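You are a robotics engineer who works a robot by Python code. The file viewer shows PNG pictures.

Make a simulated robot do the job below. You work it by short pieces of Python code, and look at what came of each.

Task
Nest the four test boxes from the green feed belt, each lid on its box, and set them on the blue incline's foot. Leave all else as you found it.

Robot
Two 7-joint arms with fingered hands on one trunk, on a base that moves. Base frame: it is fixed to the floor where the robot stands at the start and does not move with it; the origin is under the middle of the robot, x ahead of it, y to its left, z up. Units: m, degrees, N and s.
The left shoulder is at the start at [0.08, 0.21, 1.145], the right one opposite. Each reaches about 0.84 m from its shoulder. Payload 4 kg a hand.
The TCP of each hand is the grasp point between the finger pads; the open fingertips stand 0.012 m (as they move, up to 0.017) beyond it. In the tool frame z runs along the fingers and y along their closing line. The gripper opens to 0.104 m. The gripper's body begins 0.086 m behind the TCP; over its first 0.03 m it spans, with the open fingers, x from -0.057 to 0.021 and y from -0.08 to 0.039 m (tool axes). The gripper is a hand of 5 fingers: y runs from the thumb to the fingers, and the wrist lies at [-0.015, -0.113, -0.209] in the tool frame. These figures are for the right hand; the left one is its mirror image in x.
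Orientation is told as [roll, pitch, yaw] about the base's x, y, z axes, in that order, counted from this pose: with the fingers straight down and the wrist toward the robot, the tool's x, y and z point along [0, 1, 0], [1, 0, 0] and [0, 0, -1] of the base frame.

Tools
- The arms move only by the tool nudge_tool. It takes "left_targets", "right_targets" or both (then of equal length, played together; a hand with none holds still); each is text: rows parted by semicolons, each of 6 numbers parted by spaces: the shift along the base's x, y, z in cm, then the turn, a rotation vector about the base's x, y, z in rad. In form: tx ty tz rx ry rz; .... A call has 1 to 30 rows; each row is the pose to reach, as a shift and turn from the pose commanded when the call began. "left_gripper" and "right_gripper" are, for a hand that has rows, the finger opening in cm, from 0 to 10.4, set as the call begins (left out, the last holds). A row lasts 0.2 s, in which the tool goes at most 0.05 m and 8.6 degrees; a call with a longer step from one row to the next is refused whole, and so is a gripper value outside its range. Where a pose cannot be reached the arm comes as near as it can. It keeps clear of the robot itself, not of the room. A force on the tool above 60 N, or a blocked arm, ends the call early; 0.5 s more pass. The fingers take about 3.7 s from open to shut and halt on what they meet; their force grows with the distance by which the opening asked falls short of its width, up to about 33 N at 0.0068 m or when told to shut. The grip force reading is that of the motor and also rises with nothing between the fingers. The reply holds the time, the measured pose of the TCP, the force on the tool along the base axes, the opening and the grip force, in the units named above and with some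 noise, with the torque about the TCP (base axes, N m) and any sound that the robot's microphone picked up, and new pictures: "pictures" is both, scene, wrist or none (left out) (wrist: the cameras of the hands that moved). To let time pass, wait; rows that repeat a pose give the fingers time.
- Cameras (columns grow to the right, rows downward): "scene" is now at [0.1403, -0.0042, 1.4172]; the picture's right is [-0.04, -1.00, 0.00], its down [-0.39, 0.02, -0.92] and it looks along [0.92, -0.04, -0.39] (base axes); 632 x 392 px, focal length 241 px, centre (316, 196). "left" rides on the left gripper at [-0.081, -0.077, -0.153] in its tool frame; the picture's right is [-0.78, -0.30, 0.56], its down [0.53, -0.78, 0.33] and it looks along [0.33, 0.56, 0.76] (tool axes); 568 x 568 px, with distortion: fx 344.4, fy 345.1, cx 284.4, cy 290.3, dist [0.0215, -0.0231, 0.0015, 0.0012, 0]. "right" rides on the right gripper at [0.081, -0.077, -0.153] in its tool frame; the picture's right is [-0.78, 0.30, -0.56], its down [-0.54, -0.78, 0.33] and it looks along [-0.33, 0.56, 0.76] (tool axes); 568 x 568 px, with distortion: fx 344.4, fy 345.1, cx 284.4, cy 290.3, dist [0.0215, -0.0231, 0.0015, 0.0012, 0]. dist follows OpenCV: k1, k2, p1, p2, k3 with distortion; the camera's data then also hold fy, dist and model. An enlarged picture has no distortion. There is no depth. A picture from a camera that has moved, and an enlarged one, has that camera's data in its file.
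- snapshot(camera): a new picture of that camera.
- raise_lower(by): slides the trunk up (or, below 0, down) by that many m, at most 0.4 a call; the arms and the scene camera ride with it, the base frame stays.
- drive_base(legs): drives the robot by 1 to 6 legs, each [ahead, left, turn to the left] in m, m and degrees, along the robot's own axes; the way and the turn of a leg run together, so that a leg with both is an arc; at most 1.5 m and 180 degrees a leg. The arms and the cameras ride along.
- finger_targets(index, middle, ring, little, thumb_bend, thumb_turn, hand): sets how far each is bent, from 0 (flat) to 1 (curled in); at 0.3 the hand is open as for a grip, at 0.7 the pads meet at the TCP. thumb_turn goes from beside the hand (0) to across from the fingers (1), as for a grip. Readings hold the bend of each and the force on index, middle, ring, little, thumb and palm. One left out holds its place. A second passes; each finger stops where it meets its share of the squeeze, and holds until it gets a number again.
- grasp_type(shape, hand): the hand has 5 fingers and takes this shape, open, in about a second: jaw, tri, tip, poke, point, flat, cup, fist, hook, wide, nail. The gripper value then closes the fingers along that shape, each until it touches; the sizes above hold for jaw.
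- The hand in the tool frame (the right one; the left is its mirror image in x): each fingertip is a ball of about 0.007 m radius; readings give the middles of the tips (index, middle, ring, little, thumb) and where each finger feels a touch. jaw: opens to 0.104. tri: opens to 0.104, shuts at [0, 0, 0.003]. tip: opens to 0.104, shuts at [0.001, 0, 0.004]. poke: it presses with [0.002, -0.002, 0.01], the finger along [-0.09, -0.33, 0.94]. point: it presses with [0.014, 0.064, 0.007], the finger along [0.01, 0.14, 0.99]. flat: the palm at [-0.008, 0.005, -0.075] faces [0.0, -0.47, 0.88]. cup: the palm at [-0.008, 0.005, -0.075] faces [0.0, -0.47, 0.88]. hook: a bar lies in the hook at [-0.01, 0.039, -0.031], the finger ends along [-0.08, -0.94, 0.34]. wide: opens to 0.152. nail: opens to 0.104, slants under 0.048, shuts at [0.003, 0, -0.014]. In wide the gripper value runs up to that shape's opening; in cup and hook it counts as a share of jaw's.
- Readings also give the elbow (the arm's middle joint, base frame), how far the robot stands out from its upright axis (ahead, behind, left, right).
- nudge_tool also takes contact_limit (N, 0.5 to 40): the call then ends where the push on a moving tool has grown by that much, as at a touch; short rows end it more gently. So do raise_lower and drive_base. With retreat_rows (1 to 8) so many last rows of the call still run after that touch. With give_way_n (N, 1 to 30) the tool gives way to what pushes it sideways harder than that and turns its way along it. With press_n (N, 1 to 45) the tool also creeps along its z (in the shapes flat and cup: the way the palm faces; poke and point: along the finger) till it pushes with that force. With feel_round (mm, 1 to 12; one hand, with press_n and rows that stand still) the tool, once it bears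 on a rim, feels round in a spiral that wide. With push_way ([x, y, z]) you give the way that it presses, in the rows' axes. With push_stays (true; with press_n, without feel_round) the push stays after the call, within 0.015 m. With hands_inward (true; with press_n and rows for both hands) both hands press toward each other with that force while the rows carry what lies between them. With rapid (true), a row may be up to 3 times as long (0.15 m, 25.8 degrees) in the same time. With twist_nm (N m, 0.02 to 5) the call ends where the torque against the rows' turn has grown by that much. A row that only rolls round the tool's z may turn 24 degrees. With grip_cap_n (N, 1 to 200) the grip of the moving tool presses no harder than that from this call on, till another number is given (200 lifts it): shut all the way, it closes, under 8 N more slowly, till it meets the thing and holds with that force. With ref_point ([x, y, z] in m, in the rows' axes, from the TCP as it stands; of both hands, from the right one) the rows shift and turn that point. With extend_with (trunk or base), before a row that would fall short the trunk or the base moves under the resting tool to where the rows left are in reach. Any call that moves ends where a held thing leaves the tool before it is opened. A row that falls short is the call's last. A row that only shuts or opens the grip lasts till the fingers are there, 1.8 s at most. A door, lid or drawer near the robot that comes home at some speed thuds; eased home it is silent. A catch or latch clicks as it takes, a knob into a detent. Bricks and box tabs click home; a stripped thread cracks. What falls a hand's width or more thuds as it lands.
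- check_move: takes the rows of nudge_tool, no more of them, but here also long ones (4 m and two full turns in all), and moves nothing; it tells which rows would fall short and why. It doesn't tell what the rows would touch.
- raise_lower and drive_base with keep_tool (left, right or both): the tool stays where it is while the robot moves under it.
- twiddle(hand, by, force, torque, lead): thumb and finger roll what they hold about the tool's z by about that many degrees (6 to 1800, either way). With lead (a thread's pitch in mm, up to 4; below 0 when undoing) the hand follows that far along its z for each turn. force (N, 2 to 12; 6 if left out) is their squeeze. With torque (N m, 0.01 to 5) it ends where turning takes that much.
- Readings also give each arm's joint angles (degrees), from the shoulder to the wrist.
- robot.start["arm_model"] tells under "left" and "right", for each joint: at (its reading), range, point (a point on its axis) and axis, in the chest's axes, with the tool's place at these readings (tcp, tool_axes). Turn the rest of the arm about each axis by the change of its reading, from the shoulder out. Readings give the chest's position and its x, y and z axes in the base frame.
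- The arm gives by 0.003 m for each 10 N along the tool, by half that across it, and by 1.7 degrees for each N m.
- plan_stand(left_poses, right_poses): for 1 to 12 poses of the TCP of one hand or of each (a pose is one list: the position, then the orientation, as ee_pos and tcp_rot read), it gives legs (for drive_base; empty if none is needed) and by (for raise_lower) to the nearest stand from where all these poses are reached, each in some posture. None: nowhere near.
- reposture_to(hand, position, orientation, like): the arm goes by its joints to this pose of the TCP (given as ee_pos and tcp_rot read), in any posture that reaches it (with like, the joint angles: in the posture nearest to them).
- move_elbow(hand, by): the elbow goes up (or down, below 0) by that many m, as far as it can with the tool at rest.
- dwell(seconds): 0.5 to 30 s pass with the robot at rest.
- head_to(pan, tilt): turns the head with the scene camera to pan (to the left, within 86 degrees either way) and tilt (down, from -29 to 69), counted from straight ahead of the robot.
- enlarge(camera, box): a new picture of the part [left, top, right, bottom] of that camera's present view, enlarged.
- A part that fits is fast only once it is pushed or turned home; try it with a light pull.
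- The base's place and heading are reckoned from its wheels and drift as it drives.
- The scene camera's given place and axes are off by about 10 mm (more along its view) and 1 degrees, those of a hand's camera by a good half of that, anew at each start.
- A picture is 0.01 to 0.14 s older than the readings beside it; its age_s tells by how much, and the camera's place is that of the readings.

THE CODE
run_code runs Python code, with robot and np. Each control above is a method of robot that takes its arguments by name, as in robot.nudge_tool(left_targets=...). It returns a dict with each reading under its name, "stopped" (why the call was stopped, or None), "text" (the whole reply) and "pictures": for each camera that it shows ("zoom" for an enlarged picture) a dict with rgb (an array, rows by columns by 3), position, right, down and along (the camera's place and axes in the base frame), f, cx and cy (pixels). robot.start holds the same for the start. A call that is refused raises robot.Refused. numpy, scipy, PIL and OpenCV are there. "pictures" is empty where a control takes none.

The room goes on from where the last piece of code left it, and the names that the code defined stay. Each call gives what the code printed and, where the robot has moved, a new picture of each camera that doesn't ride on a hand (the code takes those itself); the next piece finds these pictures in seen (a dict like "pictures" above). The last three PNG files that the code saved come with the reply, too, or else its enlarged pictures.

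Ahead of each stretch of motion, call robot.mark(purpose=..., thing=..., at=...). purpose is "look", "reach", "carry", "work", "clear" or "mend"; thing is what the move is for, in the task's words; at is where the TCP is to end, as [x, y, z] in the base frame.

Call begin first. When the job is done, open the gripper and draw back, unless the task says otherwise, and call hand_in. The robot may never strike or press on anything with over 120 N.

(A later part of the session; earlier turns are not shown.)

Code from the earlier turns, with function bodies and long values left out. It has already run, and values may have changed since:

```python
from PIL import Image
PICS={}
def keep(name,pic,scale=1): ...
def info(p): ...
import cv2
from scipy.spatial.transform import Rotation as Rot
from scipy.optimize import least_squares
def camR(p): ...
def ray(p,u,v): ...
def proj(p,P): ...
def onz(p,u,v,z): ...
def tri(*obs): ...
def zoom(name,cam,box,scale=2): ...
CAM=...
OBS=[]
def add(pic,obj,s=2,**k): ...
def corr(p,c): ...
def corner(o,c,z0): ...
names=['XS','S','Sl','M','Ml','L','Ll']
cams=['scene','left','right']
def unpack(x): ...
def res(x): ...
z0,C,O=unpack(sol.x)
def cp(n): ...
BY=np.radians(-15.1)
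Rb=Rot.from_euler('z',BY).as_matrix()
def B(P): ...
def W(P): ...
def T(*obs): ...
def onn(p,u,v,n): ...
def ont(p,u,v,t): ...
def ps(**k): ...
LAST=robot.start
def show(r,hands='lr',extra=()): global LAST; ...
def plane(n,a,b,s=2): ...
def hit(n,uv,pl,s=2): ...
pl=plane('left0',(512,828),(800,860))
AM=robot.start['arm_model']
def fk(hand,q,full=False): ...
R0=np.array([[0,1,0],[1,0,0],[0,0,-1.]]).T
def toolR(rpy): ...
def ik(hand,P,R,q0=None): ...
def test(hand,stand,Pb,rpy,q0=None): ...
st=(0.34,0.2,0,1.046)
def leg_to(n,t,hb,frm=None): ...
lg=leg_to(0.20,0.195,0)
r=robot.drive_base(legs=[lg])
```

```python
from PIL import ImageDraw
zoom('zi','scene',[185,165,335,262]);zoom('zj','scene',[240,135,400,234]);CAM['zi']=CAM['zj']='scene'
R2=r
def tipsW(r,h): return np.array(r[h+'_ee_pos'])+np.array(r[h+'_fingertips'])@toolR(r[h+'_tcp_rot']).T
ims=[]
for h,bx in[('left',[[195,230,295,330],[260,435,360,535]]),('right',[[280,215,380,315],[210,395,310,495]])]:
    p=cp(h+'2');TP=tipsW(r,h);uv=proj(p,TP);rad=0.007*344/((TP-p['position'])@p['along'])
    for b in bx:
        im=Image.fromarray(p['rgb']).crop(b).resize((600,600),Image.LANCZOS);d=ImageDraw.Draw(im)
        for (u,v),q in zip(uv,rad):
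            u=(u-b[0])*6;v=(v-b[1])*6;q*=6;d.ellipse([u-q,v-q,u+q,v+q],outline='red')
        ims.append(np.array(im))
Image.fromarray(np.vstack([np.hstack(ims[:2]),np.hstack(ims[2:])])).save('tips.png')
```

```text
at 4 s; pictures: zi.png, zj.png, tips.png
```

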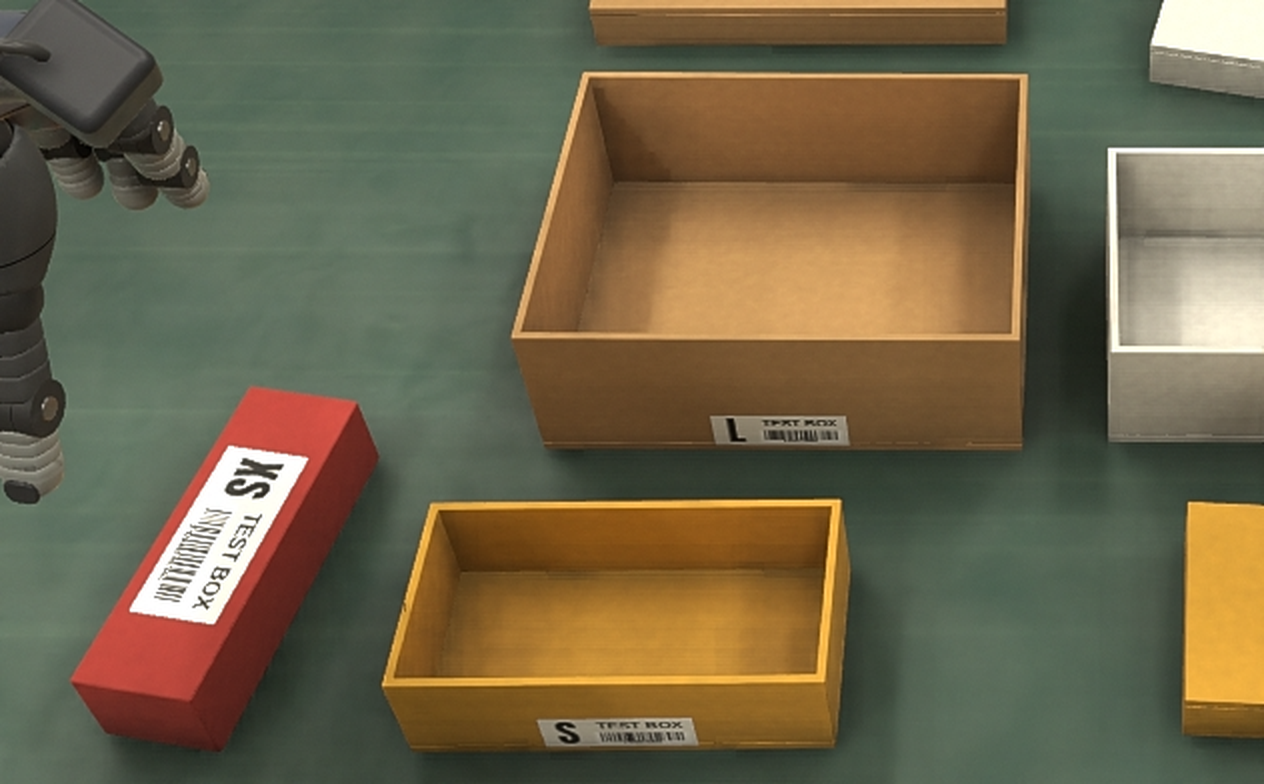

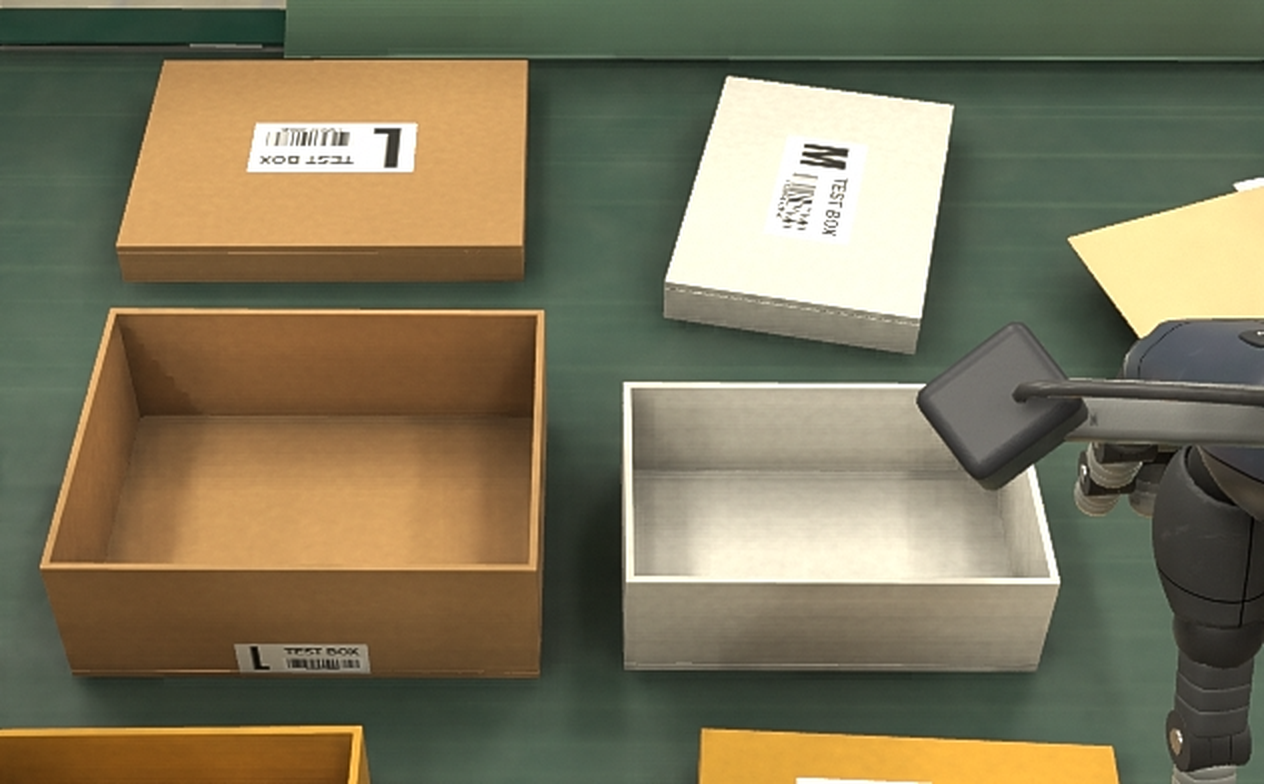

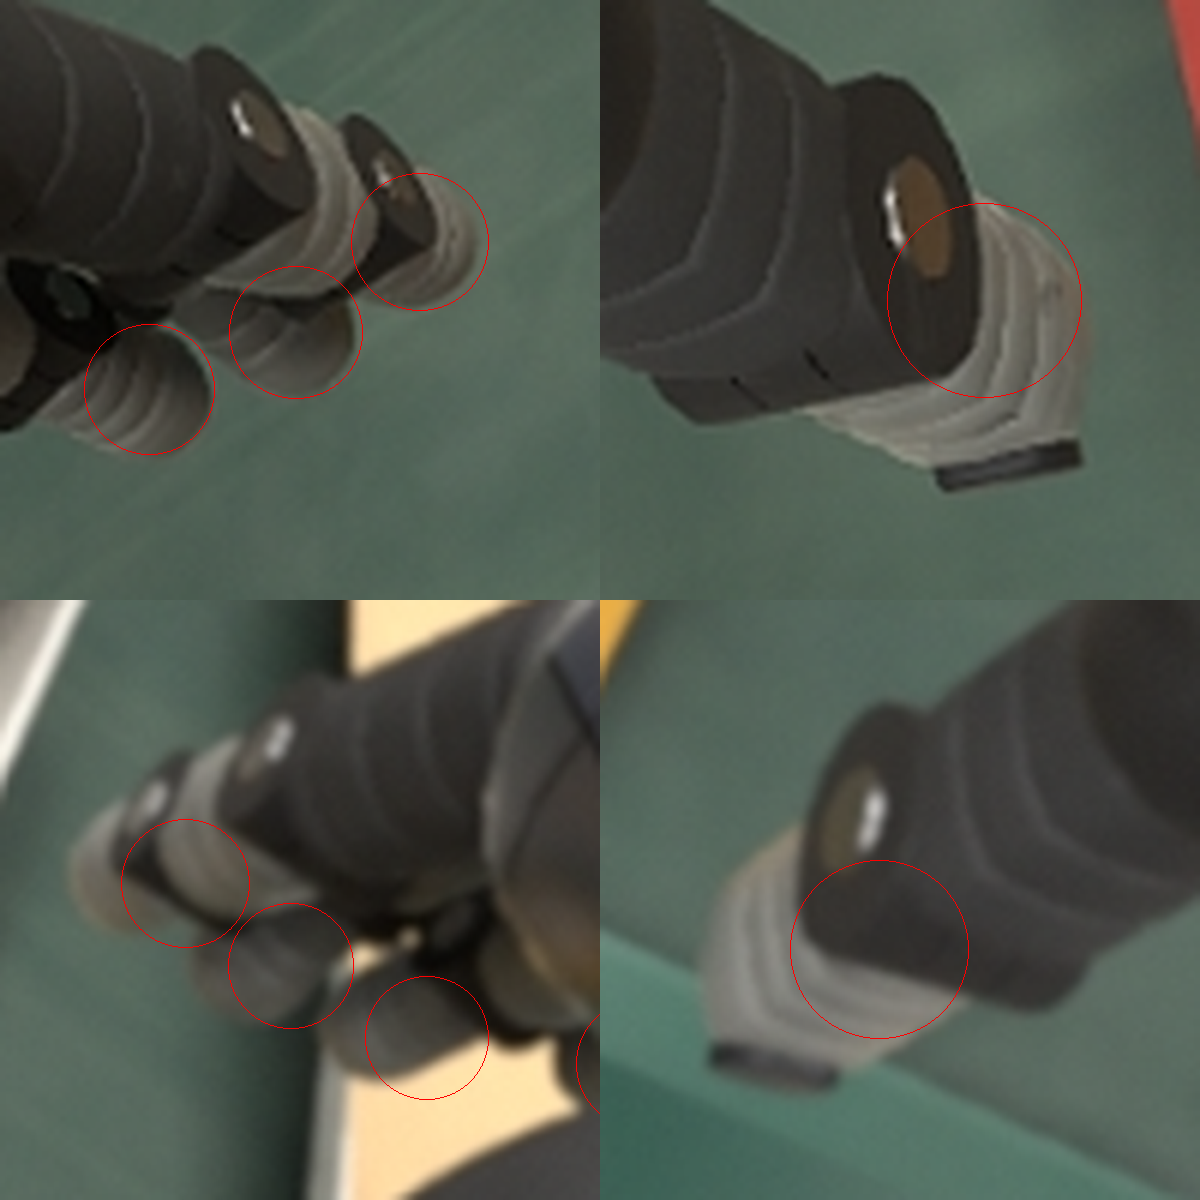

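```python
SHOT={k:(0,CAM[k]+'0') for k in ['za','zb','zc','zd','ze','zf','zg','zh','zl','zr','left0','right0','s0','z1']}
SHOT['s1']=(0,'scene1')
for k in['s2','zi','zj','left2','right2']:SHOT[k]=(1,CAM[k]+'2')
CUR=1
add('zi','XS',tFL=(71,681),tFR=(191,701),tBR=(357,402),tBL=(250,387),bFL=(109,733),bFR=(224,752),bBR=(380,457))
add('zi','S',tFL=(383,687),tFR=(826,683),tBR=(842,499),tBL=(430,504),bFL=(412,751),bFR=(836,747))
add('zi','L',tFL=(512,338),tFR=(1021,339),tBR=(1028,74),tBL=(583,72),bFL=(545,449),bFR=(1022,450))
add('zj','L',tFL=(41,569),tFR=(538,571),tBR=(544,310),tBL=(110,309),bFL=(73,677),bFR=(539,678))
add('zj','Ll',tFL=(116,247),tFR=(523,246),tBR=(528,60),tBL=(163,60),bFL=(124,282),bFR=(524,281))
add('zj','Ml',tFL=(665,281),tFR=(920,318),tBR=(954,104),tBL=(727,76),bFL=(665,317),bFR=(915,354))
add('zj','M',tFL=(625,582),tFR=(1060,584),tBL=(623,382),bFL=(625,670),bFR=(1038,671))
add('left2','XS',tFL=(739,995),tFR=(868,981),tBR=(751,608),tBL=(658,645),bFR=(887,970))
add('left2','S',tFL=(1086,900),tBL=(924,666))
add('left2','L',tFL=(876,474),tBL=(702,244),bFL=(911,544))
add('left2','Ll',tFL=(640,238),tBL=(560,124),bFL=(654,261))
add('right2','Sl',tFL=(56,628),tBL=(206,472),tBR=(494,669),tFR=(412,830))
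add('right2','M',tFL=(219,323),tBL=(350,197),tBR=(600,403),tFR=(535,547),bFL=(202,392),bFR=(486,582))
add('right2','Ml',tFL=(442,183),tBL=(572,116),tBR=(674,239),tFR=(574,329),bFR=(558,347),bFL=(430,208))
add('right2','L',tFR=(134,253),tBR=(329,102),bFR=(124,350))
add('right2','Ll',tFR=(367,84),bFR=(360,112))
# marks on the hands: (pic, hand, reading, key, u, v, sigma)
HOBS=[('left2','left',R2,0,264.7,270.0,1.5),('left2','left',R2,1,243.7,285.3,1.5),('left2','left',R2,2,219.2,295.3,1.5),('left2','left',R2,4,325.8,491.7,3),
('right2','right',R2,0,302.5,259.7,1.5),('right2','right',R2,1,322.5,274.5,1.5),('right2','right',R2,2,344.7,284.2,1.5),('right2','right',R2,4,243.3,455.8,3),
('left2','left',R2,'pip',238.2,250.3,.8),('left2','left',R2,'dip',260.3,260.0,.8),('left2','left',R2,'thp',312.8,471.3,1.2),
('right2','right',R2,'pip',325.7,238.3,.8),('right2','right',R2,'dip',304.3,249.2,.8),('right2','right',R2,'thp',252.8,431.3,1.2),
('zi','left',R2,'pip',82,65.5,1.2),('zi','left',R2,'dip',95.5,84,1.2),('zi','left',R2,'thp',25.5,203,1.2),('zi','left',R2,0,93.5,93.5,1.5),('zi','left',R2,1,67,93.5,1.5),('zi','left',R2,2,41,88.5,1.5),
('zj','right',R2,'thp',588.5,370,1.2),('zj','right',R2,'dip',542.5,236.5,1.2),('zj','right',R2,0,548,247.5,1.5)]
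PAR={'z0':np.array([z0]),'st0':np.zeros(6),'pip':np.array([.02,.055,-.03]),'dip':np.array([.016,.062,-.012]),'thp':np.array([.01,-.055,-.02])}
for c in cams:PAR['c_'+c]=C[c].copy()
for n in names:
    PAR['d_'+n]=O[n][3:6].copy();PAR['p_'+n]=np.r_[B([*O[n][:2],0])[:2],O[n][2]-BY]
ZOFF={}   # height of a resting thing's bottom over the belt
EOBS=[]   # points on edges
def camB(n,P=None):
    P=PAR if P is None else P
    p=PICS[n];st,sh=SHOT[n];c=P['c_'+CAM[n]]+P.get('s_'+sh,0)
    if '_R' not in p: p['_R']=camR(p)
    R=Rb.T@p['_R'];o=Rb.T@p['position']+R@c[:3];R=R@cv2.Rodrigues(c[3:])[0]
    if st!=CUR:
        s=P['st%d'%st];Rs=cv2.Rodrigues(s[3:])[0];c0=np.array([.3,.2,1.1]);o=Rs@(o-c0)+c0+s[:3];R=Rs@R
    return o,R,p
def prj(cam,X):
    o,R,p=cam;c=(np.atleast_2d(X)-o)@R;x,y=c[:,0]/c[:,2],c[:,1]/c[:,2]
    if p.get('dist') is not None:
        k1,k2,p1,p2,k3=p['dist'];r2=x*x+y*y;s=1+k1*r2+k2*r2**2
        x,y=x*s+2*p1*x*y+p2*(r2+2*x*x),y*s+p1*(r2+2*y*y)+2*p2*x*y
    return np.c_[p['f']*x+p['cx'],p.get('fy',p['f'])*y+p['cy']]
def rayB(cam,u,v):
    o,R,p=cam;K=np.array([[p['f'],0,p['cx']],[0,p.get('fy',p['f']),p['cy']],[0,0,1.]])
    if p.get('dist') is not None: x,y=cv2.undistortPoints(np.array([[[u,v]]],float),K,np.array(p['dist'],float))[0,0]
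    else: x,y=(u-K[0,2])/K[0,0],(v-K[1,2])/K[1,1]
    d=R@[x,y,1];return o,d/np.linalg.norm(d)
def pose(obj,P=None):
    P=PAR if P is None else P
    q=P['p_'+obj];d=P['d_'+obj.split('.')[0]]
    if len(q)==3: return np.array([q[0],q[1],P['z0'][0]+ZOFF.get(obj,0)+d[2]]),cv2.Rodrigues(np.array([0,0,q[2]]))[0],d
    return np.array([q[0],q[1],q[3]]),cv2.Rodrigues(np.array([q[4],q[5],0.]))[0]@cv2.Rodrigues(np.array([0,0,q[2]]))[0],d
def cor(ps_,c):
    o,R,d=ps_;return o+R@(d*[-.5 if c[1]=='F' else .5,.5 if c[2]=='L' else -.5,0 if c[0]=='t' else -1])
EXTRA=[]
def resid(P):
    cm={n:camB(n,P) for n in set(o[0] for o in OBS+HOBS+EOBS)};po={o:pose(o,P) for o in set(o[1] for o in OBS+EOBS)};r=[]
    for pic,obj,c,u,v in OBS: r.append((prj(cm[pic],cor(po[obj],c))[0]-[u,v])/0.6)
    for pic,h,rd,k,u,v,s in HOBS:
        x=np.array(rd[h+'_fingertips'][k]) if isinstance(k,int) else P[k]*([-1,1,1] if h=='left' else 1)
        if h+'_R' not in rd: rd[h+'_R']=toolR(rd[h+'_tcp_rot'])
        X=B(np.array(rd[h+'_ee_pos'])+rd[h+'_R']@x);st=SHOT[pic][0]
        if st!=CUR:
            q=P['st%d'%st];c0=np.array([.3,.2,1.1]);X=cv2.Rodrigues(q[3:])[0]@(X-c0)+c0+q[:3]
        r.append((prj(cm[pic],X)[0]-[u,v])/s)
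    for pic,obj,c1,c2,u,v in EOBS:
        o,d=rayB(cm[pic],u,v);N=np.cross(cor(po[obj],c1)-o,cor(po[obj],c2)-o);r.append([N@d/np.linalg.norm(N)*cm[pic][2]['f']/0.6])
    r.append(P['c_scene']/[.007,.007,.012,.012,.012,.012])
    for c in['left','right']: r.append(P['c_'+c]/[.004,.004,.006,.007,.007,.007])
    for k in P:
        if k.startswith('s_'): r.append(P[k]/[.0004,.0004,.0004,.0012,.0012,.0012])
        if k.startswith('st'): r.append(P[k]/[.008,.008,.0003,.001,.001,.02])
        if k.startswith('p_') and len(P[k])==6: r.append(P[k][4:]/0.05)
    for f in EXTRA: r.append(np.atleast_1d(f(P)))
    return np.concatenate(r)
def solve(free=None,rep=()):
    for o in OBS+EOBS: PAR.setdefault('s_'+SHOT[o[0]][1],np.zeros(6))
    ks=list(PAR) if free is None else free;ix=np.cumsum([0]+[len(PAR[k]) for k in ks])
    def up(x): return {**PAR,**{k:x[ix[i]:ix[i+1]] for i,k in enumerate(ks)}}
    s=least_squares(lambda x:resid(up(x)),np.concatenate([PAR[k] for k in ks]),x_scale=0.01,loss='soft_l1',f_scale=2,max_nfev=8)
    PAR.update(up(s.x));sd=up(np.sqrt(np.diag(np.linalg.pinv(s.jac.T@s.jac))))
    print('rms',np.sqrt(np.mean(s.fun**2)).round(2))
    for k in ks:
        if any(k.startswith(a) for a in rep): print(k,PAR[k],'+-',sd[k],('yaw/tilts %s'%np.degrees(PAR[k][[2,4,5] if len(PAR[k])==6 else [2]]).round(2)) if k.startswith('p_') else '')
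    for o,e in zip(OBS+HOBS,s.fun[:2*len(OBS+HOBS)].reshape(-1,2)):
        if np.abs(e).max()>2.8: print('  off',o[0],o[1],o[2] if isinstance(o[2],str) else o[3],e.round(1))
    for o,e in zip(EOBS,s.fun[2*len(OBS+HOBS):]):
        if abs(e)>2.8: print('  off',o,e.round(1))
import time;t0=time.time()
solve(rep=('z0','st','c_','d_','p_'));print(time.time()-t0)
```

```text
rms 4.26
z0 [0.8097] +- [0.0033] 
st0 [-0.0001  0.0036  0.0007  0.0006 -0.0004  0.0023] +- [0.0014 0.0018 0.0005 0.001  0.0009 0.0017] 
c_scene [-0.0043 -0.0013  0.0029  0.0019  0.0122  0.0047] +- [0.0022 0.0014 0.0022 0.0021 0.0029 0.0019] 
c_left [ 0.0028 -0.0055  0.0047 -0.0099  0.0045 -0.0039] +- [0.0017 0.0012 0.0026 0.0026 0.003  0.0028] 
c_right [ 0.0026  0.0067 -0.0062 -0.0043 -0.0106 -0.0008] +- [0.0014 0.0017 0.0023 0.0024 0.0022 0.0024] 
d_XS [0.1221 0.0403 0.0315] +- [0.0009 0.0003 0.0003] 
p_XS [ 0.704   0.496  -0.1737] +- [0.0019 0.0022 0.0034] yaw/tilts [-9.95]
d_S [0.0696 0.137  0.0402] +- [0.0005 0.001  0.0003] 
p_S [0.6769 0.3565 0.0177] +- [0.0018 0.0015 0.0029] yaw/tilts [1.01]
d_Sl [0.0779 0.1452 0.0213] +- [0.0007 0.001  0.0004] 
p_Sl [ 0.6839  0.1001 -0.0457] +- [0.0021 0.0012 0.0032] yaw/tilts [-2.62]
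d_M [0.1048 0.1563 0.0508] +- [0.0009 0.0011 0.0005] 
p_M [0.8226 0.1201 0.0043] +- [0.0028 0.0012 0.0032] yaw/tilts [0.25]
d_Ml [0.1639 0.1137 0.0212] +- [0.0013 0.0008 0.0003] 
p_Ml [ 1.0404  0.1061 -0.2144] +- [0.0043 0.0015 0.003 ] yaw/tilts [-12.28]
d_L [0.139  0.1755 0.0616] +- [0.001  0.0012 0.0005] 
p_L [0.8354 0.3183 0.0012] +- [0.0028 0.0014 0.0029] yaw/tilts [0.07]
d_Ll [0.149  0.1848 0.0201] +- [0.0013 0.0013 0.0004] 
p_Ll [1.0711 0.3368 0.0173] +- [0.0044 0.0017 0.0033] yaw/tilts [0.99]
  off zr Ll bFR [-5.6  0.1]
  off zi XS tFL [-4.9 -1.2]
  off zi XS tFR [-5.4 -0.5]
  off zi XS bFL [-6.8 -1.2]
  off zi XS bFR [-6.5  0.1]
  off zi S tFL [-3.7 -0.8]
  off zj Ml tFL [3.1 1. ]
  off zj Ml tFR [4.8 2.4]
  off zj Ml tBR [5.1 2.5]
  off zj Ml tBL [4.6 0.5]
  off zj Ml bFR [3.7 2.6]
  off zj M tFL [3.2 1.5]
  off zj M tFR [4.4 2.3]
  off zj M tBL [3.1 1.4]
  off zj M bFR [2.2 3.4]
  off left2 XS tFL [10.8  0.4]
  off left2 XS tFR [10.9 -0.3]
  off left2 XS tBR [11.4 -0.1]
  off left2 XS tBL [10.  -1.7]
  off left2 XS bFR [11.6 -0.5]
  off left2 S tFL [15.6  3.3]
  off left2 S tBL [15.2  1.6]
  off left2 L tFL [14.1 -1.2]
  off left2 L tBL [13.3 -2.8]
  off left2 L bFL [10.6 -0.1]
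  off left2 Ll tFL [ 6.7 -3.4]
  off left2 Ll tBL [ 7.3 -3.4]
  off left2 Ll bFL [ 8.5 -1.8]
  off right2 Sl tFL [-7.3 13.7]
  off right2 Sl tBL [-3.3 11.8]
  off right2 Sl tBR [-0.6 13.4]
  off right2 Sl tFR [-1.4 17.8]
  off right2 M tFL [-2.4  7.1]
  off right2 M tBL [0.2 4.5]
  off right2 M tBR [3.  7.4]
  off right2 M tFR [2.1 9.5]
  off right2 M bFL [-3.3  7.7]
  off right2 M bFR [0.6 9.2]
  off right2 Ml tFL [3.3 2.4]
  off right2 Ml tBL [4.1 4.1]
  off right2 Ml tBR [4.1 4.7]
  off right2 Ml tFR [3.6 5.3]
  off right2 Ml bFR [1.6 6.8]
  off right2 Ml bFL [1.3 3.8]
  off right2 L tFR [-4.2  4.9]
  off right2 L bFR [-3.3  7.1]
  off right2 Ll tFR [4.5 2.4]
  off right2 Ll bFR [1.1 3.3]
  off left2 left 0 [-5.3  3.6]
  off left2 left 1 [-4.7  3.1]
  off left2 left 2 [-4.2  2.6]
  off left2 left 4 [-4.9 -1.8]
  off right2 right 0 [-1.1 -5.2]
  off right2 right 1 [-2.4 -5.6]
  off right2 right 2 [-1.7 -3.8]
  off right2 right 4 [-0.5 -4.3]
  off left2 left pip [-0.3 -6.6]
  off left2 left dip [-9.5 -7. ]
  off left2 left thp [-8.3 -0.7]
  off right2 right pip [-11.8 -25. ]
  off right2 right dip [ -1.1 -24. ]
  off right2 right thp [-4.2 -6.5]
  off zi left pip [-3.  -7.8]
  off zi left dip [ -7.7 -10.3]
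  off zi left thp [-15.9   0.2]
  off zi left 0 [-10.6  -1.9]
  off zi left 1 [-10.6  -1.6]
  off zi left 2 [-11.5  -2.8]
  off zj right thp [-9.  -6.1]
  off zj right dip [-14.1 -14.9]
  off zj right 0 [-6.7 -6.5]
1.5090038776397705
at 4 s; pictures: none, as the robot has not moved
```

```python
def solve(free=None,rep=()):
    for o in OBS+EOBS: PAR.setdefault('s_'+SHOT[o[0]][1],np.zeros(6))
    ks=list(PAR) if free is None else free;ix=np.cumsum([0]+[len(PAR[k]) for k in ks])
    def up(x): return {**PAR,**{k:x[ix[i]:ix[i+1]] for i,k in enumerate(ks)}}
    s=least_squares(lambda x:resid(up(x)),np.concatenate([PAR[k] for k in ks]),x_scale=0.01,max_nfev=12,ftol=1e-4)
    global COV,COVK
    COV=np.linalg.pinv(s.jac.T@s.jac);COVK={k:slice(ix[i],ix[i+1]) for i,k in enumerate(ks)}
    PAR.update(up(s.x));sd=up(np.sqrt(np.diag(COV)))
    print('rms',np.sqrt(np.mean(s.fun**2)).round(2),s.nfev)
    for k in ks:
        if any(k.startswith(a) for a in rep): print(k,PAR[k],'+-',sd[k],('yaw/tilts %s'%np.degrees(PAR[k][[2,4,5] if len(PAR[k])==6 else [2]]).round(2)) if k.startswith('p_') else '')
    for o,e in zip(OBS+HOBS,s.fun[:2*len(OBS+HOBS)].reshape(-1,2)):
        if np.abs(e).max()>2.8: print('  off',o[0],o[1],o[2] if isinstance(o[2],str) else o[3],e.round(1))
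    for o,e in zip(EOBS,s.fun[2*len(OBS+HOBS):]):
        if abs(e)>2.8: print('  off',o,e.round(1))
def drop(pic,obj,c): OBS[:]=[o for o in OBS if o[:3]!=(pic,obj,c)]
drop('zr','Ll','bFR')
t0=time.time();solve(rep=('z0','st','c_','d_','p_','pip','dip','thp'));print(time.time()-t0)
```

```text
rms 0.72 4
z0 [0.7998] +- [0.0018] 
st0 [0.0022 0.0044 0.     0.001  0.     0.0116] +- [0.0008 0.0008 0.0003 0.0008 0.0007 0.0011] 
pip [ 0.0152  0.0454 -0.0351] +- [0.0033 0.006  0.0056] 
dip [ 0.0132  0.0534 -0.0109] +- [0.002  0.0039 0.0041] 
thp [ 0.0097 -0.0533 -0.0194] +- [0.0009 0.0009 0.0016] 
c_scene [-0.0039 -0.0067 -0.002  -0.      0.0082 -0.0007] +- [0.001  0.0009 0.0009 0.0016 0.0016 0.0011] 
c_left [ 0.0011 -0.0043  0.0117 -0.011   0.0014 -0.0094] +- [0.0006 0.0006 0.0014 0.0017 0.0019 0.0015] 
c_right [ 0.0048  0.0062 -0.0034 -0.0009 -0.0117 -0.0051] +- [0.0006 0.0005 0.0013 0.0016 0.0016 0.0013] 
d_XS [0.1251 0.0412 0.0322] +- [0.0005 0.0002 0.0002] 
p_XS [ 0.7113  0.51   -0.1558] +- [0.001  0.0009 0.0018] yaw/tilts [-8.93]
d_S [0.0715 0.1399 0.0409] +- [0.0003 0.0005 0.0002] 
p_S [0.6858 0.3673 0.0339] +- [0.001  0.0004 0.0015] yaw/tilts [1.94]
d_Sl [0.0802 0.1489 0.0216] +- [0.0004 0.0006 0.0003] 
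p_Sl [ 0.6973  0.105  -0.0299] +- [0.0011 0.0006 0.0018] yaw/tilts [-1.71]
d_M [0.1078 0.1601 0.0519] +- [0.0006 0.0006 0.0003] 
p_M [0.8387 0.1271 0.019 ] +- [0.0015 0.0005 0.0016] yaw/tilts [1.09]
d_Ml [0.1681 0.1164 0.0214] +- [0.0008 0.0005 0.0002] 
p_Ml [ 1.0621  0.1159 -0.1982] +- [0.0024 0.0006 0.0016] yaw/tilts [-11.35]
d_L [0.1429 0.1797 0.063 ] +- [0.0006 0.0006 0.0003] 
p_L [0.8486 0.3301 0.018 ] +- [0.0015 0.0004 0.0013] yaw/tilts [1.03]
d_Ll [0.1526 0.1885 0.0208] +- [0.0009 0.0007 0.0003] 
p_Ll [1.0891 0.352  0.031 ] +- [0.0024 0.0006 0.0019] yaw/tilts [1.77]
  off right0 S bFR [-2.8  0.8]
1.947857141494751
at 4 s; pictures: none, as the robot has not moved
```

```python
from scipy.spatial.transform import Slerp
from scipy.ndimage import gaussian_filter1d
def cur(h,r=None):
    r=LAST if r is None else r
    return B(r[h+'_ee_pos']),Rb.T@toolR(r[h+'_tcp_rot'])
def rpyB(R): return Rot.from_matrix(R@R0.T).as_euler('xyz',degrees=True)
def asR(o): return toolR(o) if np.ndim(o)==1 else np.array(o)
def dense(h,wps,step,ang,rnd):
    p0,Rc=cur(h);X=[np.zeros(6)];s=[0]
    for w in wps:
        x=np.r_[np.array(w[0])-p0,Rot.from_matrix(asR(w[1])@Rc.T).as_rotvec()];st=w[2] if len(w)>2 else step
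        s.append(s[-1]+max(np.linalg.norm(x[:3]-X[-1][:3])/st,np.degrees(np.linalg.norm(x[3:]-X[-1][3:]))/ang,1e-3));X.append(x)
    X=np.array(X);u=np.linspace(0,s[-1],400);D=np.c_[[np.interp(u,s,X[:,i]) for i in range(6)]].T
    if len(wps)>1 and rnd>0:
        E=np.vstack([2*D[0]-D[:0:-1],D,2*D[-1]-D[-2::-1]]);D=gaussian_filter1d(E,rnd/s[-1]*400,axis=0)[399:799]
    return D,s[-1]
def mkrows(left=None,right=None,step=0.035,ang=7.8,rnd=0.4,n=None,hold=0):
    Ds={h:dense(h,w,step,ang,rnd) for h,w in(('left',left),('right',right)) if w}
    N=max(int(np.ceil(max(v[1] for v in Ds.values()))),n or 1);out={}
    for h,(D,_) in Ds.items():
        rows=[D[int(round(399*i/N))] for i in range(1,N+1)];rows+=[rows[-1]]*hold
        out[h+'_targets']='; '.join(' '.join('%.4f'%v for v in np.r_[W(x[:3])*100,W(x[3:])]) for x in rows)
    return out
def go(left=None,right=None,step=0.035,ang=7.8,rnd=0.4,n=None,hold=0,dry=False,**k):
    rows=mkrows(left,right,step,ang,rnd,n,hold)
    if dry:
        print(robot.check_move(**rows)['text']);return
    r=robot.nudge_tool(**rows,**k);show(r,('l' if left else '')+('r' if right else ''));return r
def mark(p,thing,at): robot.mark(purpose=p,thing=thing,at=[round(float(v),4) for v in W(at)])
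NS=[2]
def newshot(): NS[0]+=1
def snap(name,cam,box=None,scale=2):
    if box is None: pic=keep(name,robot.snapshot(camera=cam)['pictures'][cam],scale)
    else: pic=zoom(name,cam,box,scale)
    CAM[name]=cam;SHOT[name]=(CUR,cam+'@%s'%LAST['clock']);return pic
o,Ro,d=pose('XS');yaw=np.degrees(PAR['p_XS'][2])+90;Rg=toolR([0,0,yaw]);g=o-Rg[:,0]*0.004;print(g,yaw)
wp=[([g[0],g[1],0.875],Rg)]
go(left=wp+[([g[0],g[1],0.835],Rg)],dry=True)
```

```text
[0.7152 0.5094 0.832 ] 81.07253457243796
every row is in reach
left fingertips at the last pose, as now bent (base frame): [[0.852, 0.357, 0.833], [0.837, 0.365, 0.832], [0.822, 0.373, 0.836], [0.807, 0.376, 0.855], [0.799, 0.253, 0.834]]
at 4 s; pictures: scene
```

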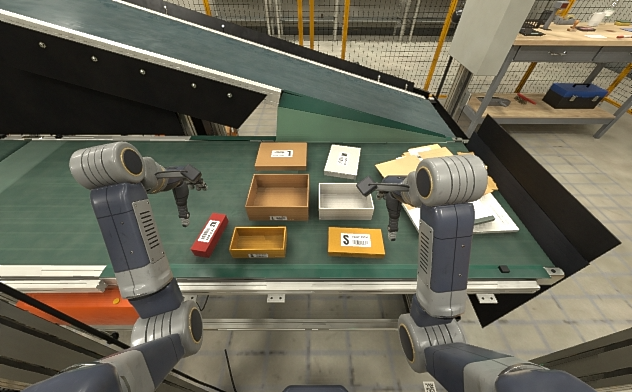

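```python
mark('reach','XS test box',[g[0],g[1],0.835])
r=go(left=wp,left_gripper=6.0)
snap('l3','left');snap('s3','scene',[150,180,310,280]);
```

```text
t 6.5 stopped: None base [0.2458, 0.1522, -13.8] chest [0.2446, 0.1468, 1.145]
left B [0.7148 0.5103 0.8762] rot [-0.1, -0.3, 66.0] F [-0.2  0.   1.1] Tq [0.0, 0.02, 0.02] gap 0.0595 gf 0.1 [0.0, 0.0, 0.0, 0.0, 0.1, 0.0]
   elbow [0.4419 0.4121 0.901 ] q [-2.5, 39.1, -1.5, 85.6, -39.9, -113.6, 63.5]
   tips [[-0.0056, 0.0371, 0.0044], [0.0113, 0.038, 0.004], [0.0273, 0.0378, -0.0002], [0.042, 0.0398, -0.0118], [-0.0008, -0.0385, 0.0033]] [0.47, 0.47, 0.47, 0.47, 0.47, 1.0]
  + left joints allow a turn about the tool's z of [260.0, -110.0]
at 7 s; pictures: scene, l3.png, s3.png
```

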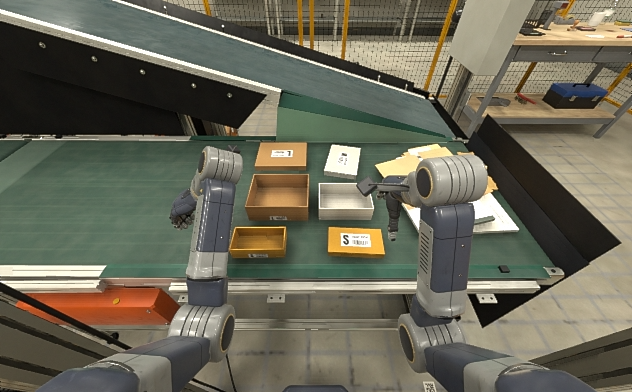

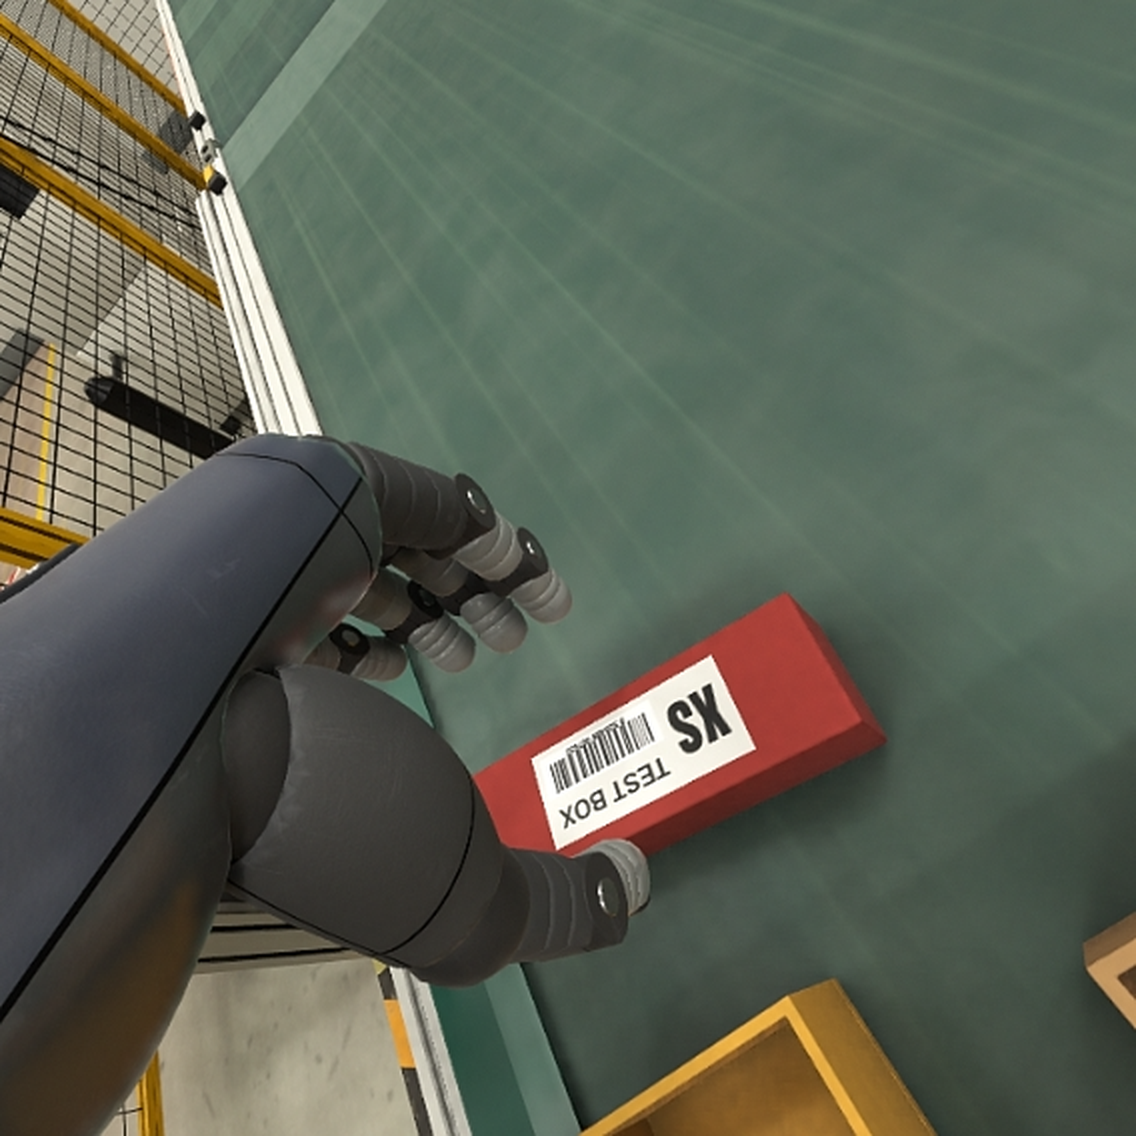

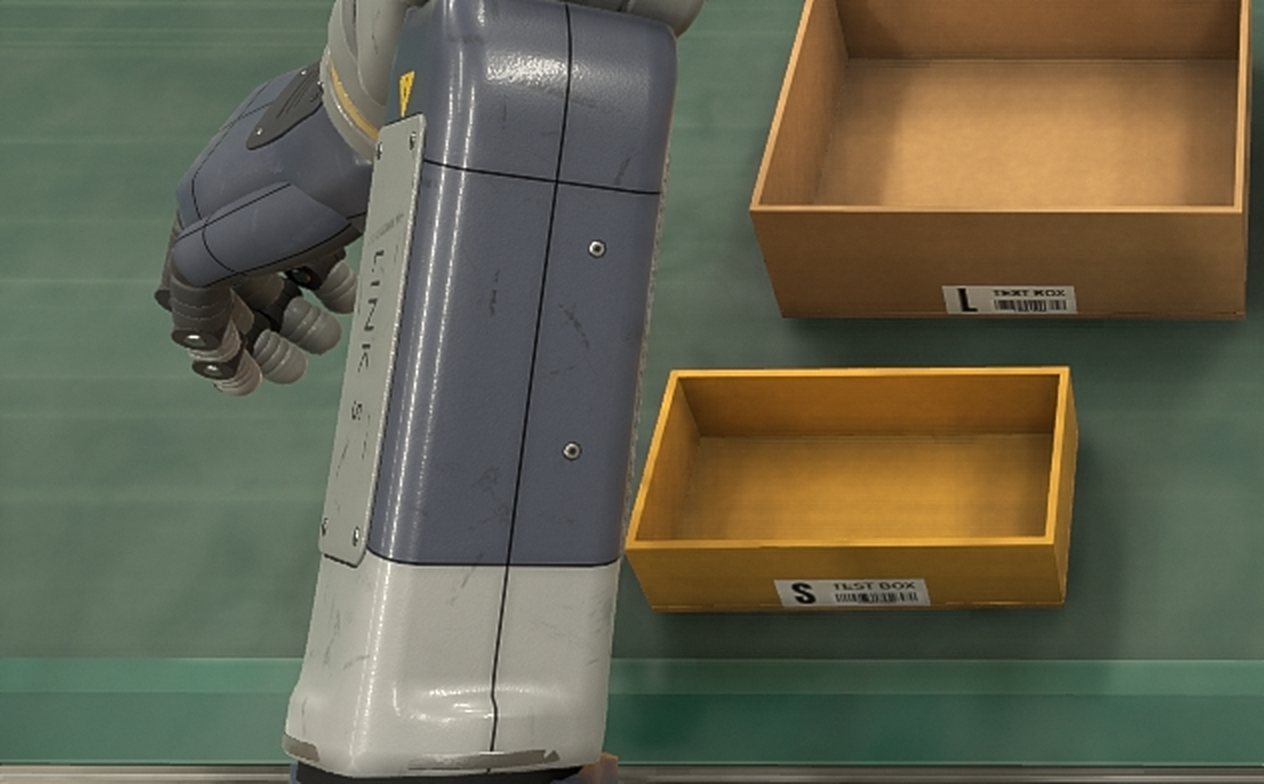

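```python
R3=r
add('l3','XS',tBL=(787,592),tBR=(861,722),bBR=(887,741))
add('l3','S',tBL=(789,995),bBL=(835,979))
add('l3','L',tFL=(1086,966),bFL=(1084,943))
HOBS+=[('l3','left',R3,0,547/2,597/2,1.5),('l3','left',R3,1,503/2,628/2,1.5),('l3','left',R3,2,452/2,648/2,1.5),
('s3','left',R3,3,239/2,373/2,1.5),('s3','left',R3,2,284/2,361/2,1.5),('s3','left',R3,1,319/2,332/2,1.5)]
solve(rep=('z0','c_','d_','p_'))
```

```text
rms 0.73 4
z0 [0.7992] +- [0.0006] 
c_scene [-0.0033 -0.0062 -0.0029  0.0001  0.0076 -0.001 ] +- [0.001  0.0009 0.0008 0.0015 0.0014 0.0011] 
c_left [ 0.0014 -0.0036  0.0111 -0.0117 -0.0004 -0.0094] +- [0.0005 0.0005 0.0005 0.0016 0.0017 0.0014] 
c_right [ 0.0048  0.0067 -0.0034 -0.0002 -0.012  -0.0055] +- [0.0006 0.0005 0.0007 0.0016 0.0016 0.0013] 
d_XS [0.1254 0.0413 0.0323] +- [0.0002 0.0002 0.0002] 
p_XS [ 0.7112  0.5106 -0.1551] +- [0.0003 0.0004 0.0017] yaw/tilts [-8.89]
d_S [0.0716 0.1401 0.041 ] +- [0.0002 0.0002 0.0002] 
p_S [0.6856 0.3676 0.0341] +- [0.0003 0.0002 0.0014] yaw/tilts [1.95]
d_Sl [0.0804 0.1491 0.0217] +- [0.0003 0.0003 0.0003] 
p_Sl [ 0.6973  0.1048 -0.0293] +- [0.0005 0.0004 0.0017] yaw/tilts [-1.68]
d_M [0.108  0.1604 0.0519] +- [0.0004 0.0003 0.0003] 
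p_M [0.839  0.1271 0.0196] +- [0.0006 0.0004 0.0016] yaw/tilts [1.12]
d_Ml [0.1685 0.1166 0.0214] +- [0.0006 0.0003 0.0002] 
p_Ml [ 1.0629  0.116  -0.1975] +- [0.001  0.0005 0.0016] yaw/tilts [-11.32]
d_L [0.1432 0.1801 0.063 ] +- [0.0004 0.0003 0.0002] 
p_L [0.8488 0.3305 0.0183] +- [0.0005 0.0003 0.0013] yaw/tilts [1.05]
d_Ll [0.153  0.1889 0.0209] +- [0.0007 0.0004 0.0003] 
p_Ll [1.0899 0.3526 0.0314] +- [0.0011 0.0005 0.0019] yaw/tilts [1.8]
  off right0 S bFR [-2.9  0.8]
at 7 s; pictures: none, as the robot has not moved
```

```python
o,Ro,d=pose('XS');Rg=toolR([0,0,np.degrees(PAR['p_XS'][2])+90]);g=o-Rg[:,0]*0.004
r=go(left=[([g[0],g[1],0.8285],Rg)],step=0.02)
r=robot.nudge_tool(left_targets='0 0 0 0 0 0',left_gripper=3.3,grip_cap_n=12);show(r,'l')
snap('l4','left');
```

```text
t 8.1 stopped: None base [0.2458, 0.1523, -13.8] chest [0.2446, 0.1468, 1.145]
left B [0.7156 0.5123 0.8274] rot [0.0, 0.3, 66.1] F [0.6 0.3 1.1] Tq [0.01, -0.01, -0.01] gap 0.0595 gf 0.1 [0.1, 0.0, 0.0, 0.0, 0.0, 0.1]
   elbow [0.4251 0.4098 0.8824] q [-2.9, 34.1, -0.5, 82.9, -38.2, -107.5, 68.3]
   tips [[-0.0056, 0.0371, 0.0044], [0.0113, 0.038, 0.004], [0.0273, 0.0378, -0.0002], [0.042, 0.0398, -0.0118], [-0.0008, -0.0385, 0.0033]] [0.47, 0.47, 0.47, 0.47, 0.47, 1.0]
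  + left joints allow a turn about the tool's z of [260.0, -110.0]
t 9.2 stopped: None base [0.2458, 0.1522, -13.8] chest [0.2446, 0.1468, 1.145]
left B [0.7157 0.5123 0.8273] rot [0.0, 0.3, 66.1] F [ 0.9 -0.2 -0.1] Tq [-0.03, 0.0, 0.03] gap 0.0381 gf 12.2 [6.1, 2.6, 1.9, 0.0, 10.5, 0.1]
   elbow [0.4251 0.4098 0.8824] q [-2.9, 34.1, -0.5, 82.9, -38.2, -107.4, 68.3]
   tips [[-0.0058, 0.0262, 0.0035], [0.0102, 0.026, 0.004], [0.0273, 0.0251, 0.0005], [0.043, 0.0228, -0.0123], [-0.0014, -0.0257, 0.003]] [0.56, 0.56, 0.57, 0.59, 0.55, 1.0]
  + left_mean force [-0.12, 0.0, -0.17]
  + left_touch [[-0.0064, 0.0214, 0.0037], [0.01, 0.02, 0.0038], [0.0276, 0.0194, -0.0001], None, [-0.0018, -0.0203, 0.0028]]
  + right_mean force [-0.04, 0.04, 0.15]
  + left joints allow a turn about the tool's z of [260.0, -110.0]
at 9 s; pictures: scene, l4.png
```

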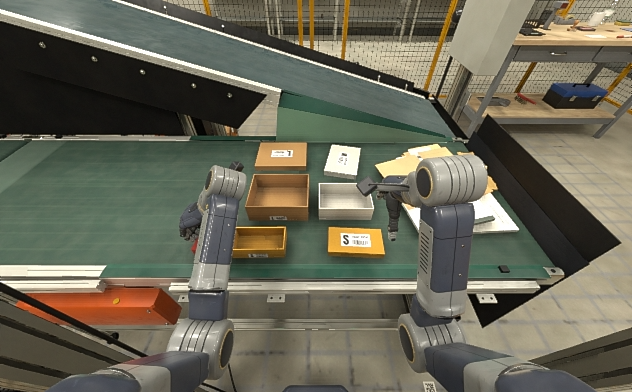

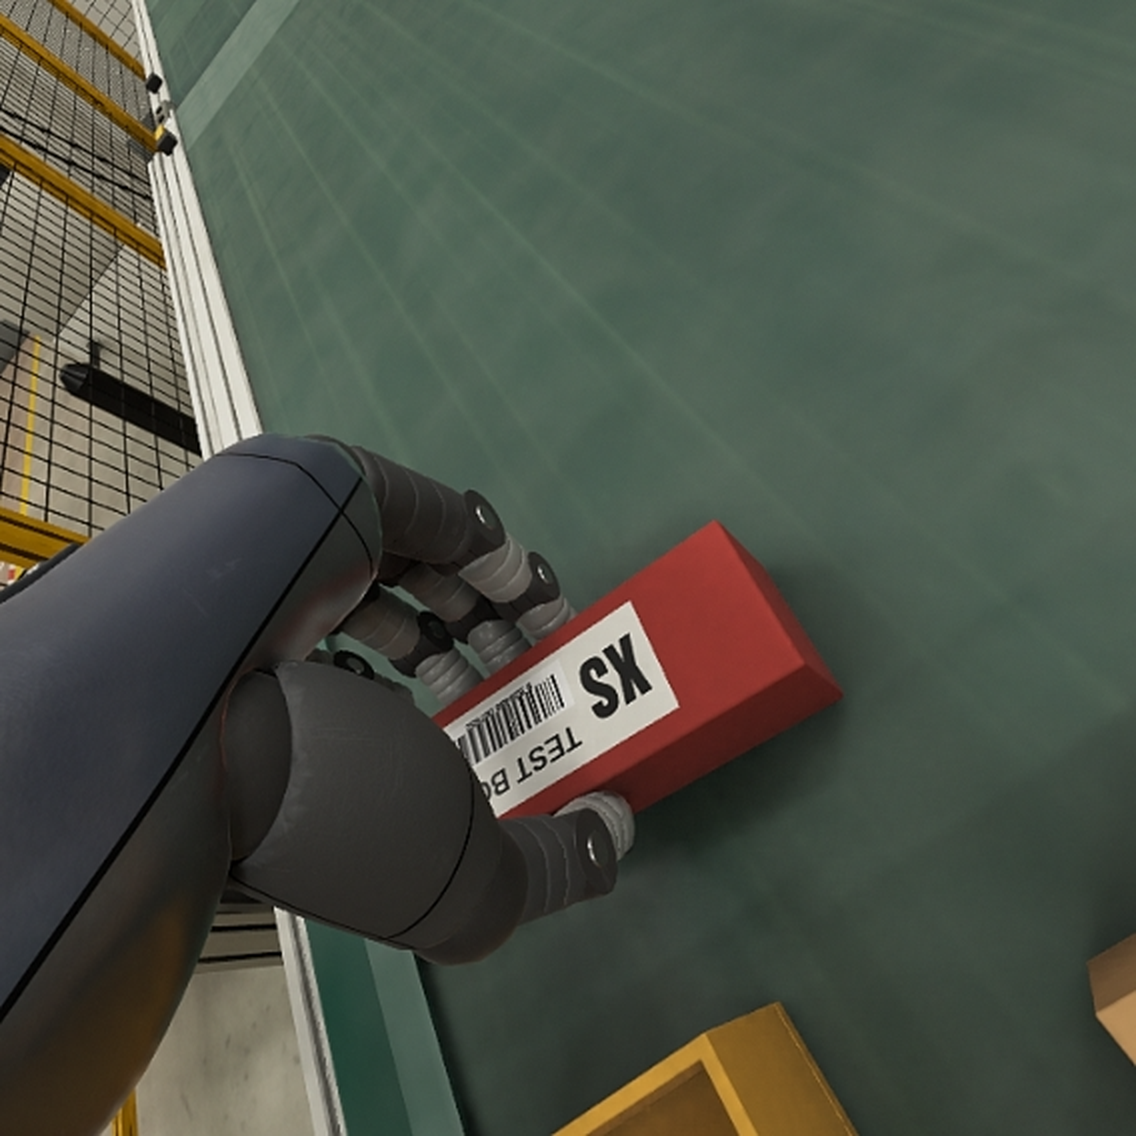

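```python
def edge(pic,obj,c1,c2,*uvs,s=2):
    for u,v in uvs: EOBS.append((pic,obj,c1,c2,u/s,v/s))
PAR['p_XS.1']=PAR['p_XS'].copy()
add('l4','XS.1',tBL=(716,519),tBR=(804,662),bBR=(845,695))
edge('l4','XS.1','tBL','tFL',(433,717));edge('l4','XS.1','bBR','bFR',(637,813))
add('l4','S',tBL=(705,1034),bBL=(779,1002))
solve(rep=('z0','p_XS'))
def grip_of(h,obj,r=None):
    p,R=cur(h,r);o,Ro,_=pose(obj);return R.T@(o-p),R.T@Ro
def tool_for(G,o,yaw):
    R=Rot.from_euler('z',yaw).as_matrix()@G[1].T;return np.array(o)-R@G[0],R
G=grip_of('left','XS.1');print(G)
pS=PAR['p_S'];pt,Rt=tool_for(G,[pS[0],pS[1],0.840+0.010+0.0323],pS[2]-np.pi/2);print(pt,rpyB(Rt))
p,R=cur('left')
mark('carry','XS test box',[pt[0],pt[1],0.851])
r=go(left=[(p+[0,0,0.03],R,0.02),(p+[-0.005,-0.02,0.068],[0,0,68]),(pt+[0,0.015,0.02],[0,0,8]),(pt,Rt,0.015)],hold=1)
snap('l5','left');snap('s5','scene',[195,185,315,260]);
```

```text
rms 0.73 4
z0 [0.7988] +- [0.0006] 
p_XS [ 0.7113  0.5108 -0.155 ] +- [0.0003 0.0003 0.0017] yaw/tilts [-8.88]
p_XS.1 [ 0.7118  0.5116 -0.1095] +- [0.0004 0.0005 0.0042] yaw/tilts [-6.28]
  off right0 S bFR [-2.9  0.8]
(array([ 0.0038, -0.0014, -0.0038]), array([[-0.999 ,  0.044 ,  0.    ],
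       [ 0.044 ,  0.999 , -0.0052],
       [-0.0002, -0.0052, -1.    ]]))
[0.6871 0.3639 0.8785] [ 0.      0.3    -0.5642]
t 12.2 stopped: None base [0.2458, 0.1523, -13.8] chest [0.2444, 0.1468, 1.145]
left B [0.6865 0.3608 0.8786] rot [0.1, 0.3, -15.8] F [-0.2 -0.5 -1.3] Tq [-0.01, -0.01, 0.03] gap 0.037 gf 12.0 [6.4, 3.4, 1.1, 0.0, 10.9, 0.1]
   elbow [0.3771 0.415  0.8653] q [-2.6, 24.7, -7.4, 110.5, -2.1, -98.6, 7.3]
   tips [[-0.0058, 0.0262, 0.0035], [0.0102, 0.026, 0.004], [0.0261, 0.0228, -0.0005], [0.0432, 0.0228, -0.0121], [-0.0003, -0.0257, 0.0026]] [0.56, 0.56, 0.58, 0.6, 0.55, 1.0]
  + left_touch [[-0.0053, 0.0215, 0.0041], [0.0113, 0.0208, 0.0041], [0.0262, 0.0195, 0.0048], None, [0.0003, -0.0209, 0.0023]]
  + left joints allow a turn about the tool's z of [210.0, -190.0]
at 12 s; pictures: scene, l5.png, s5.png
```

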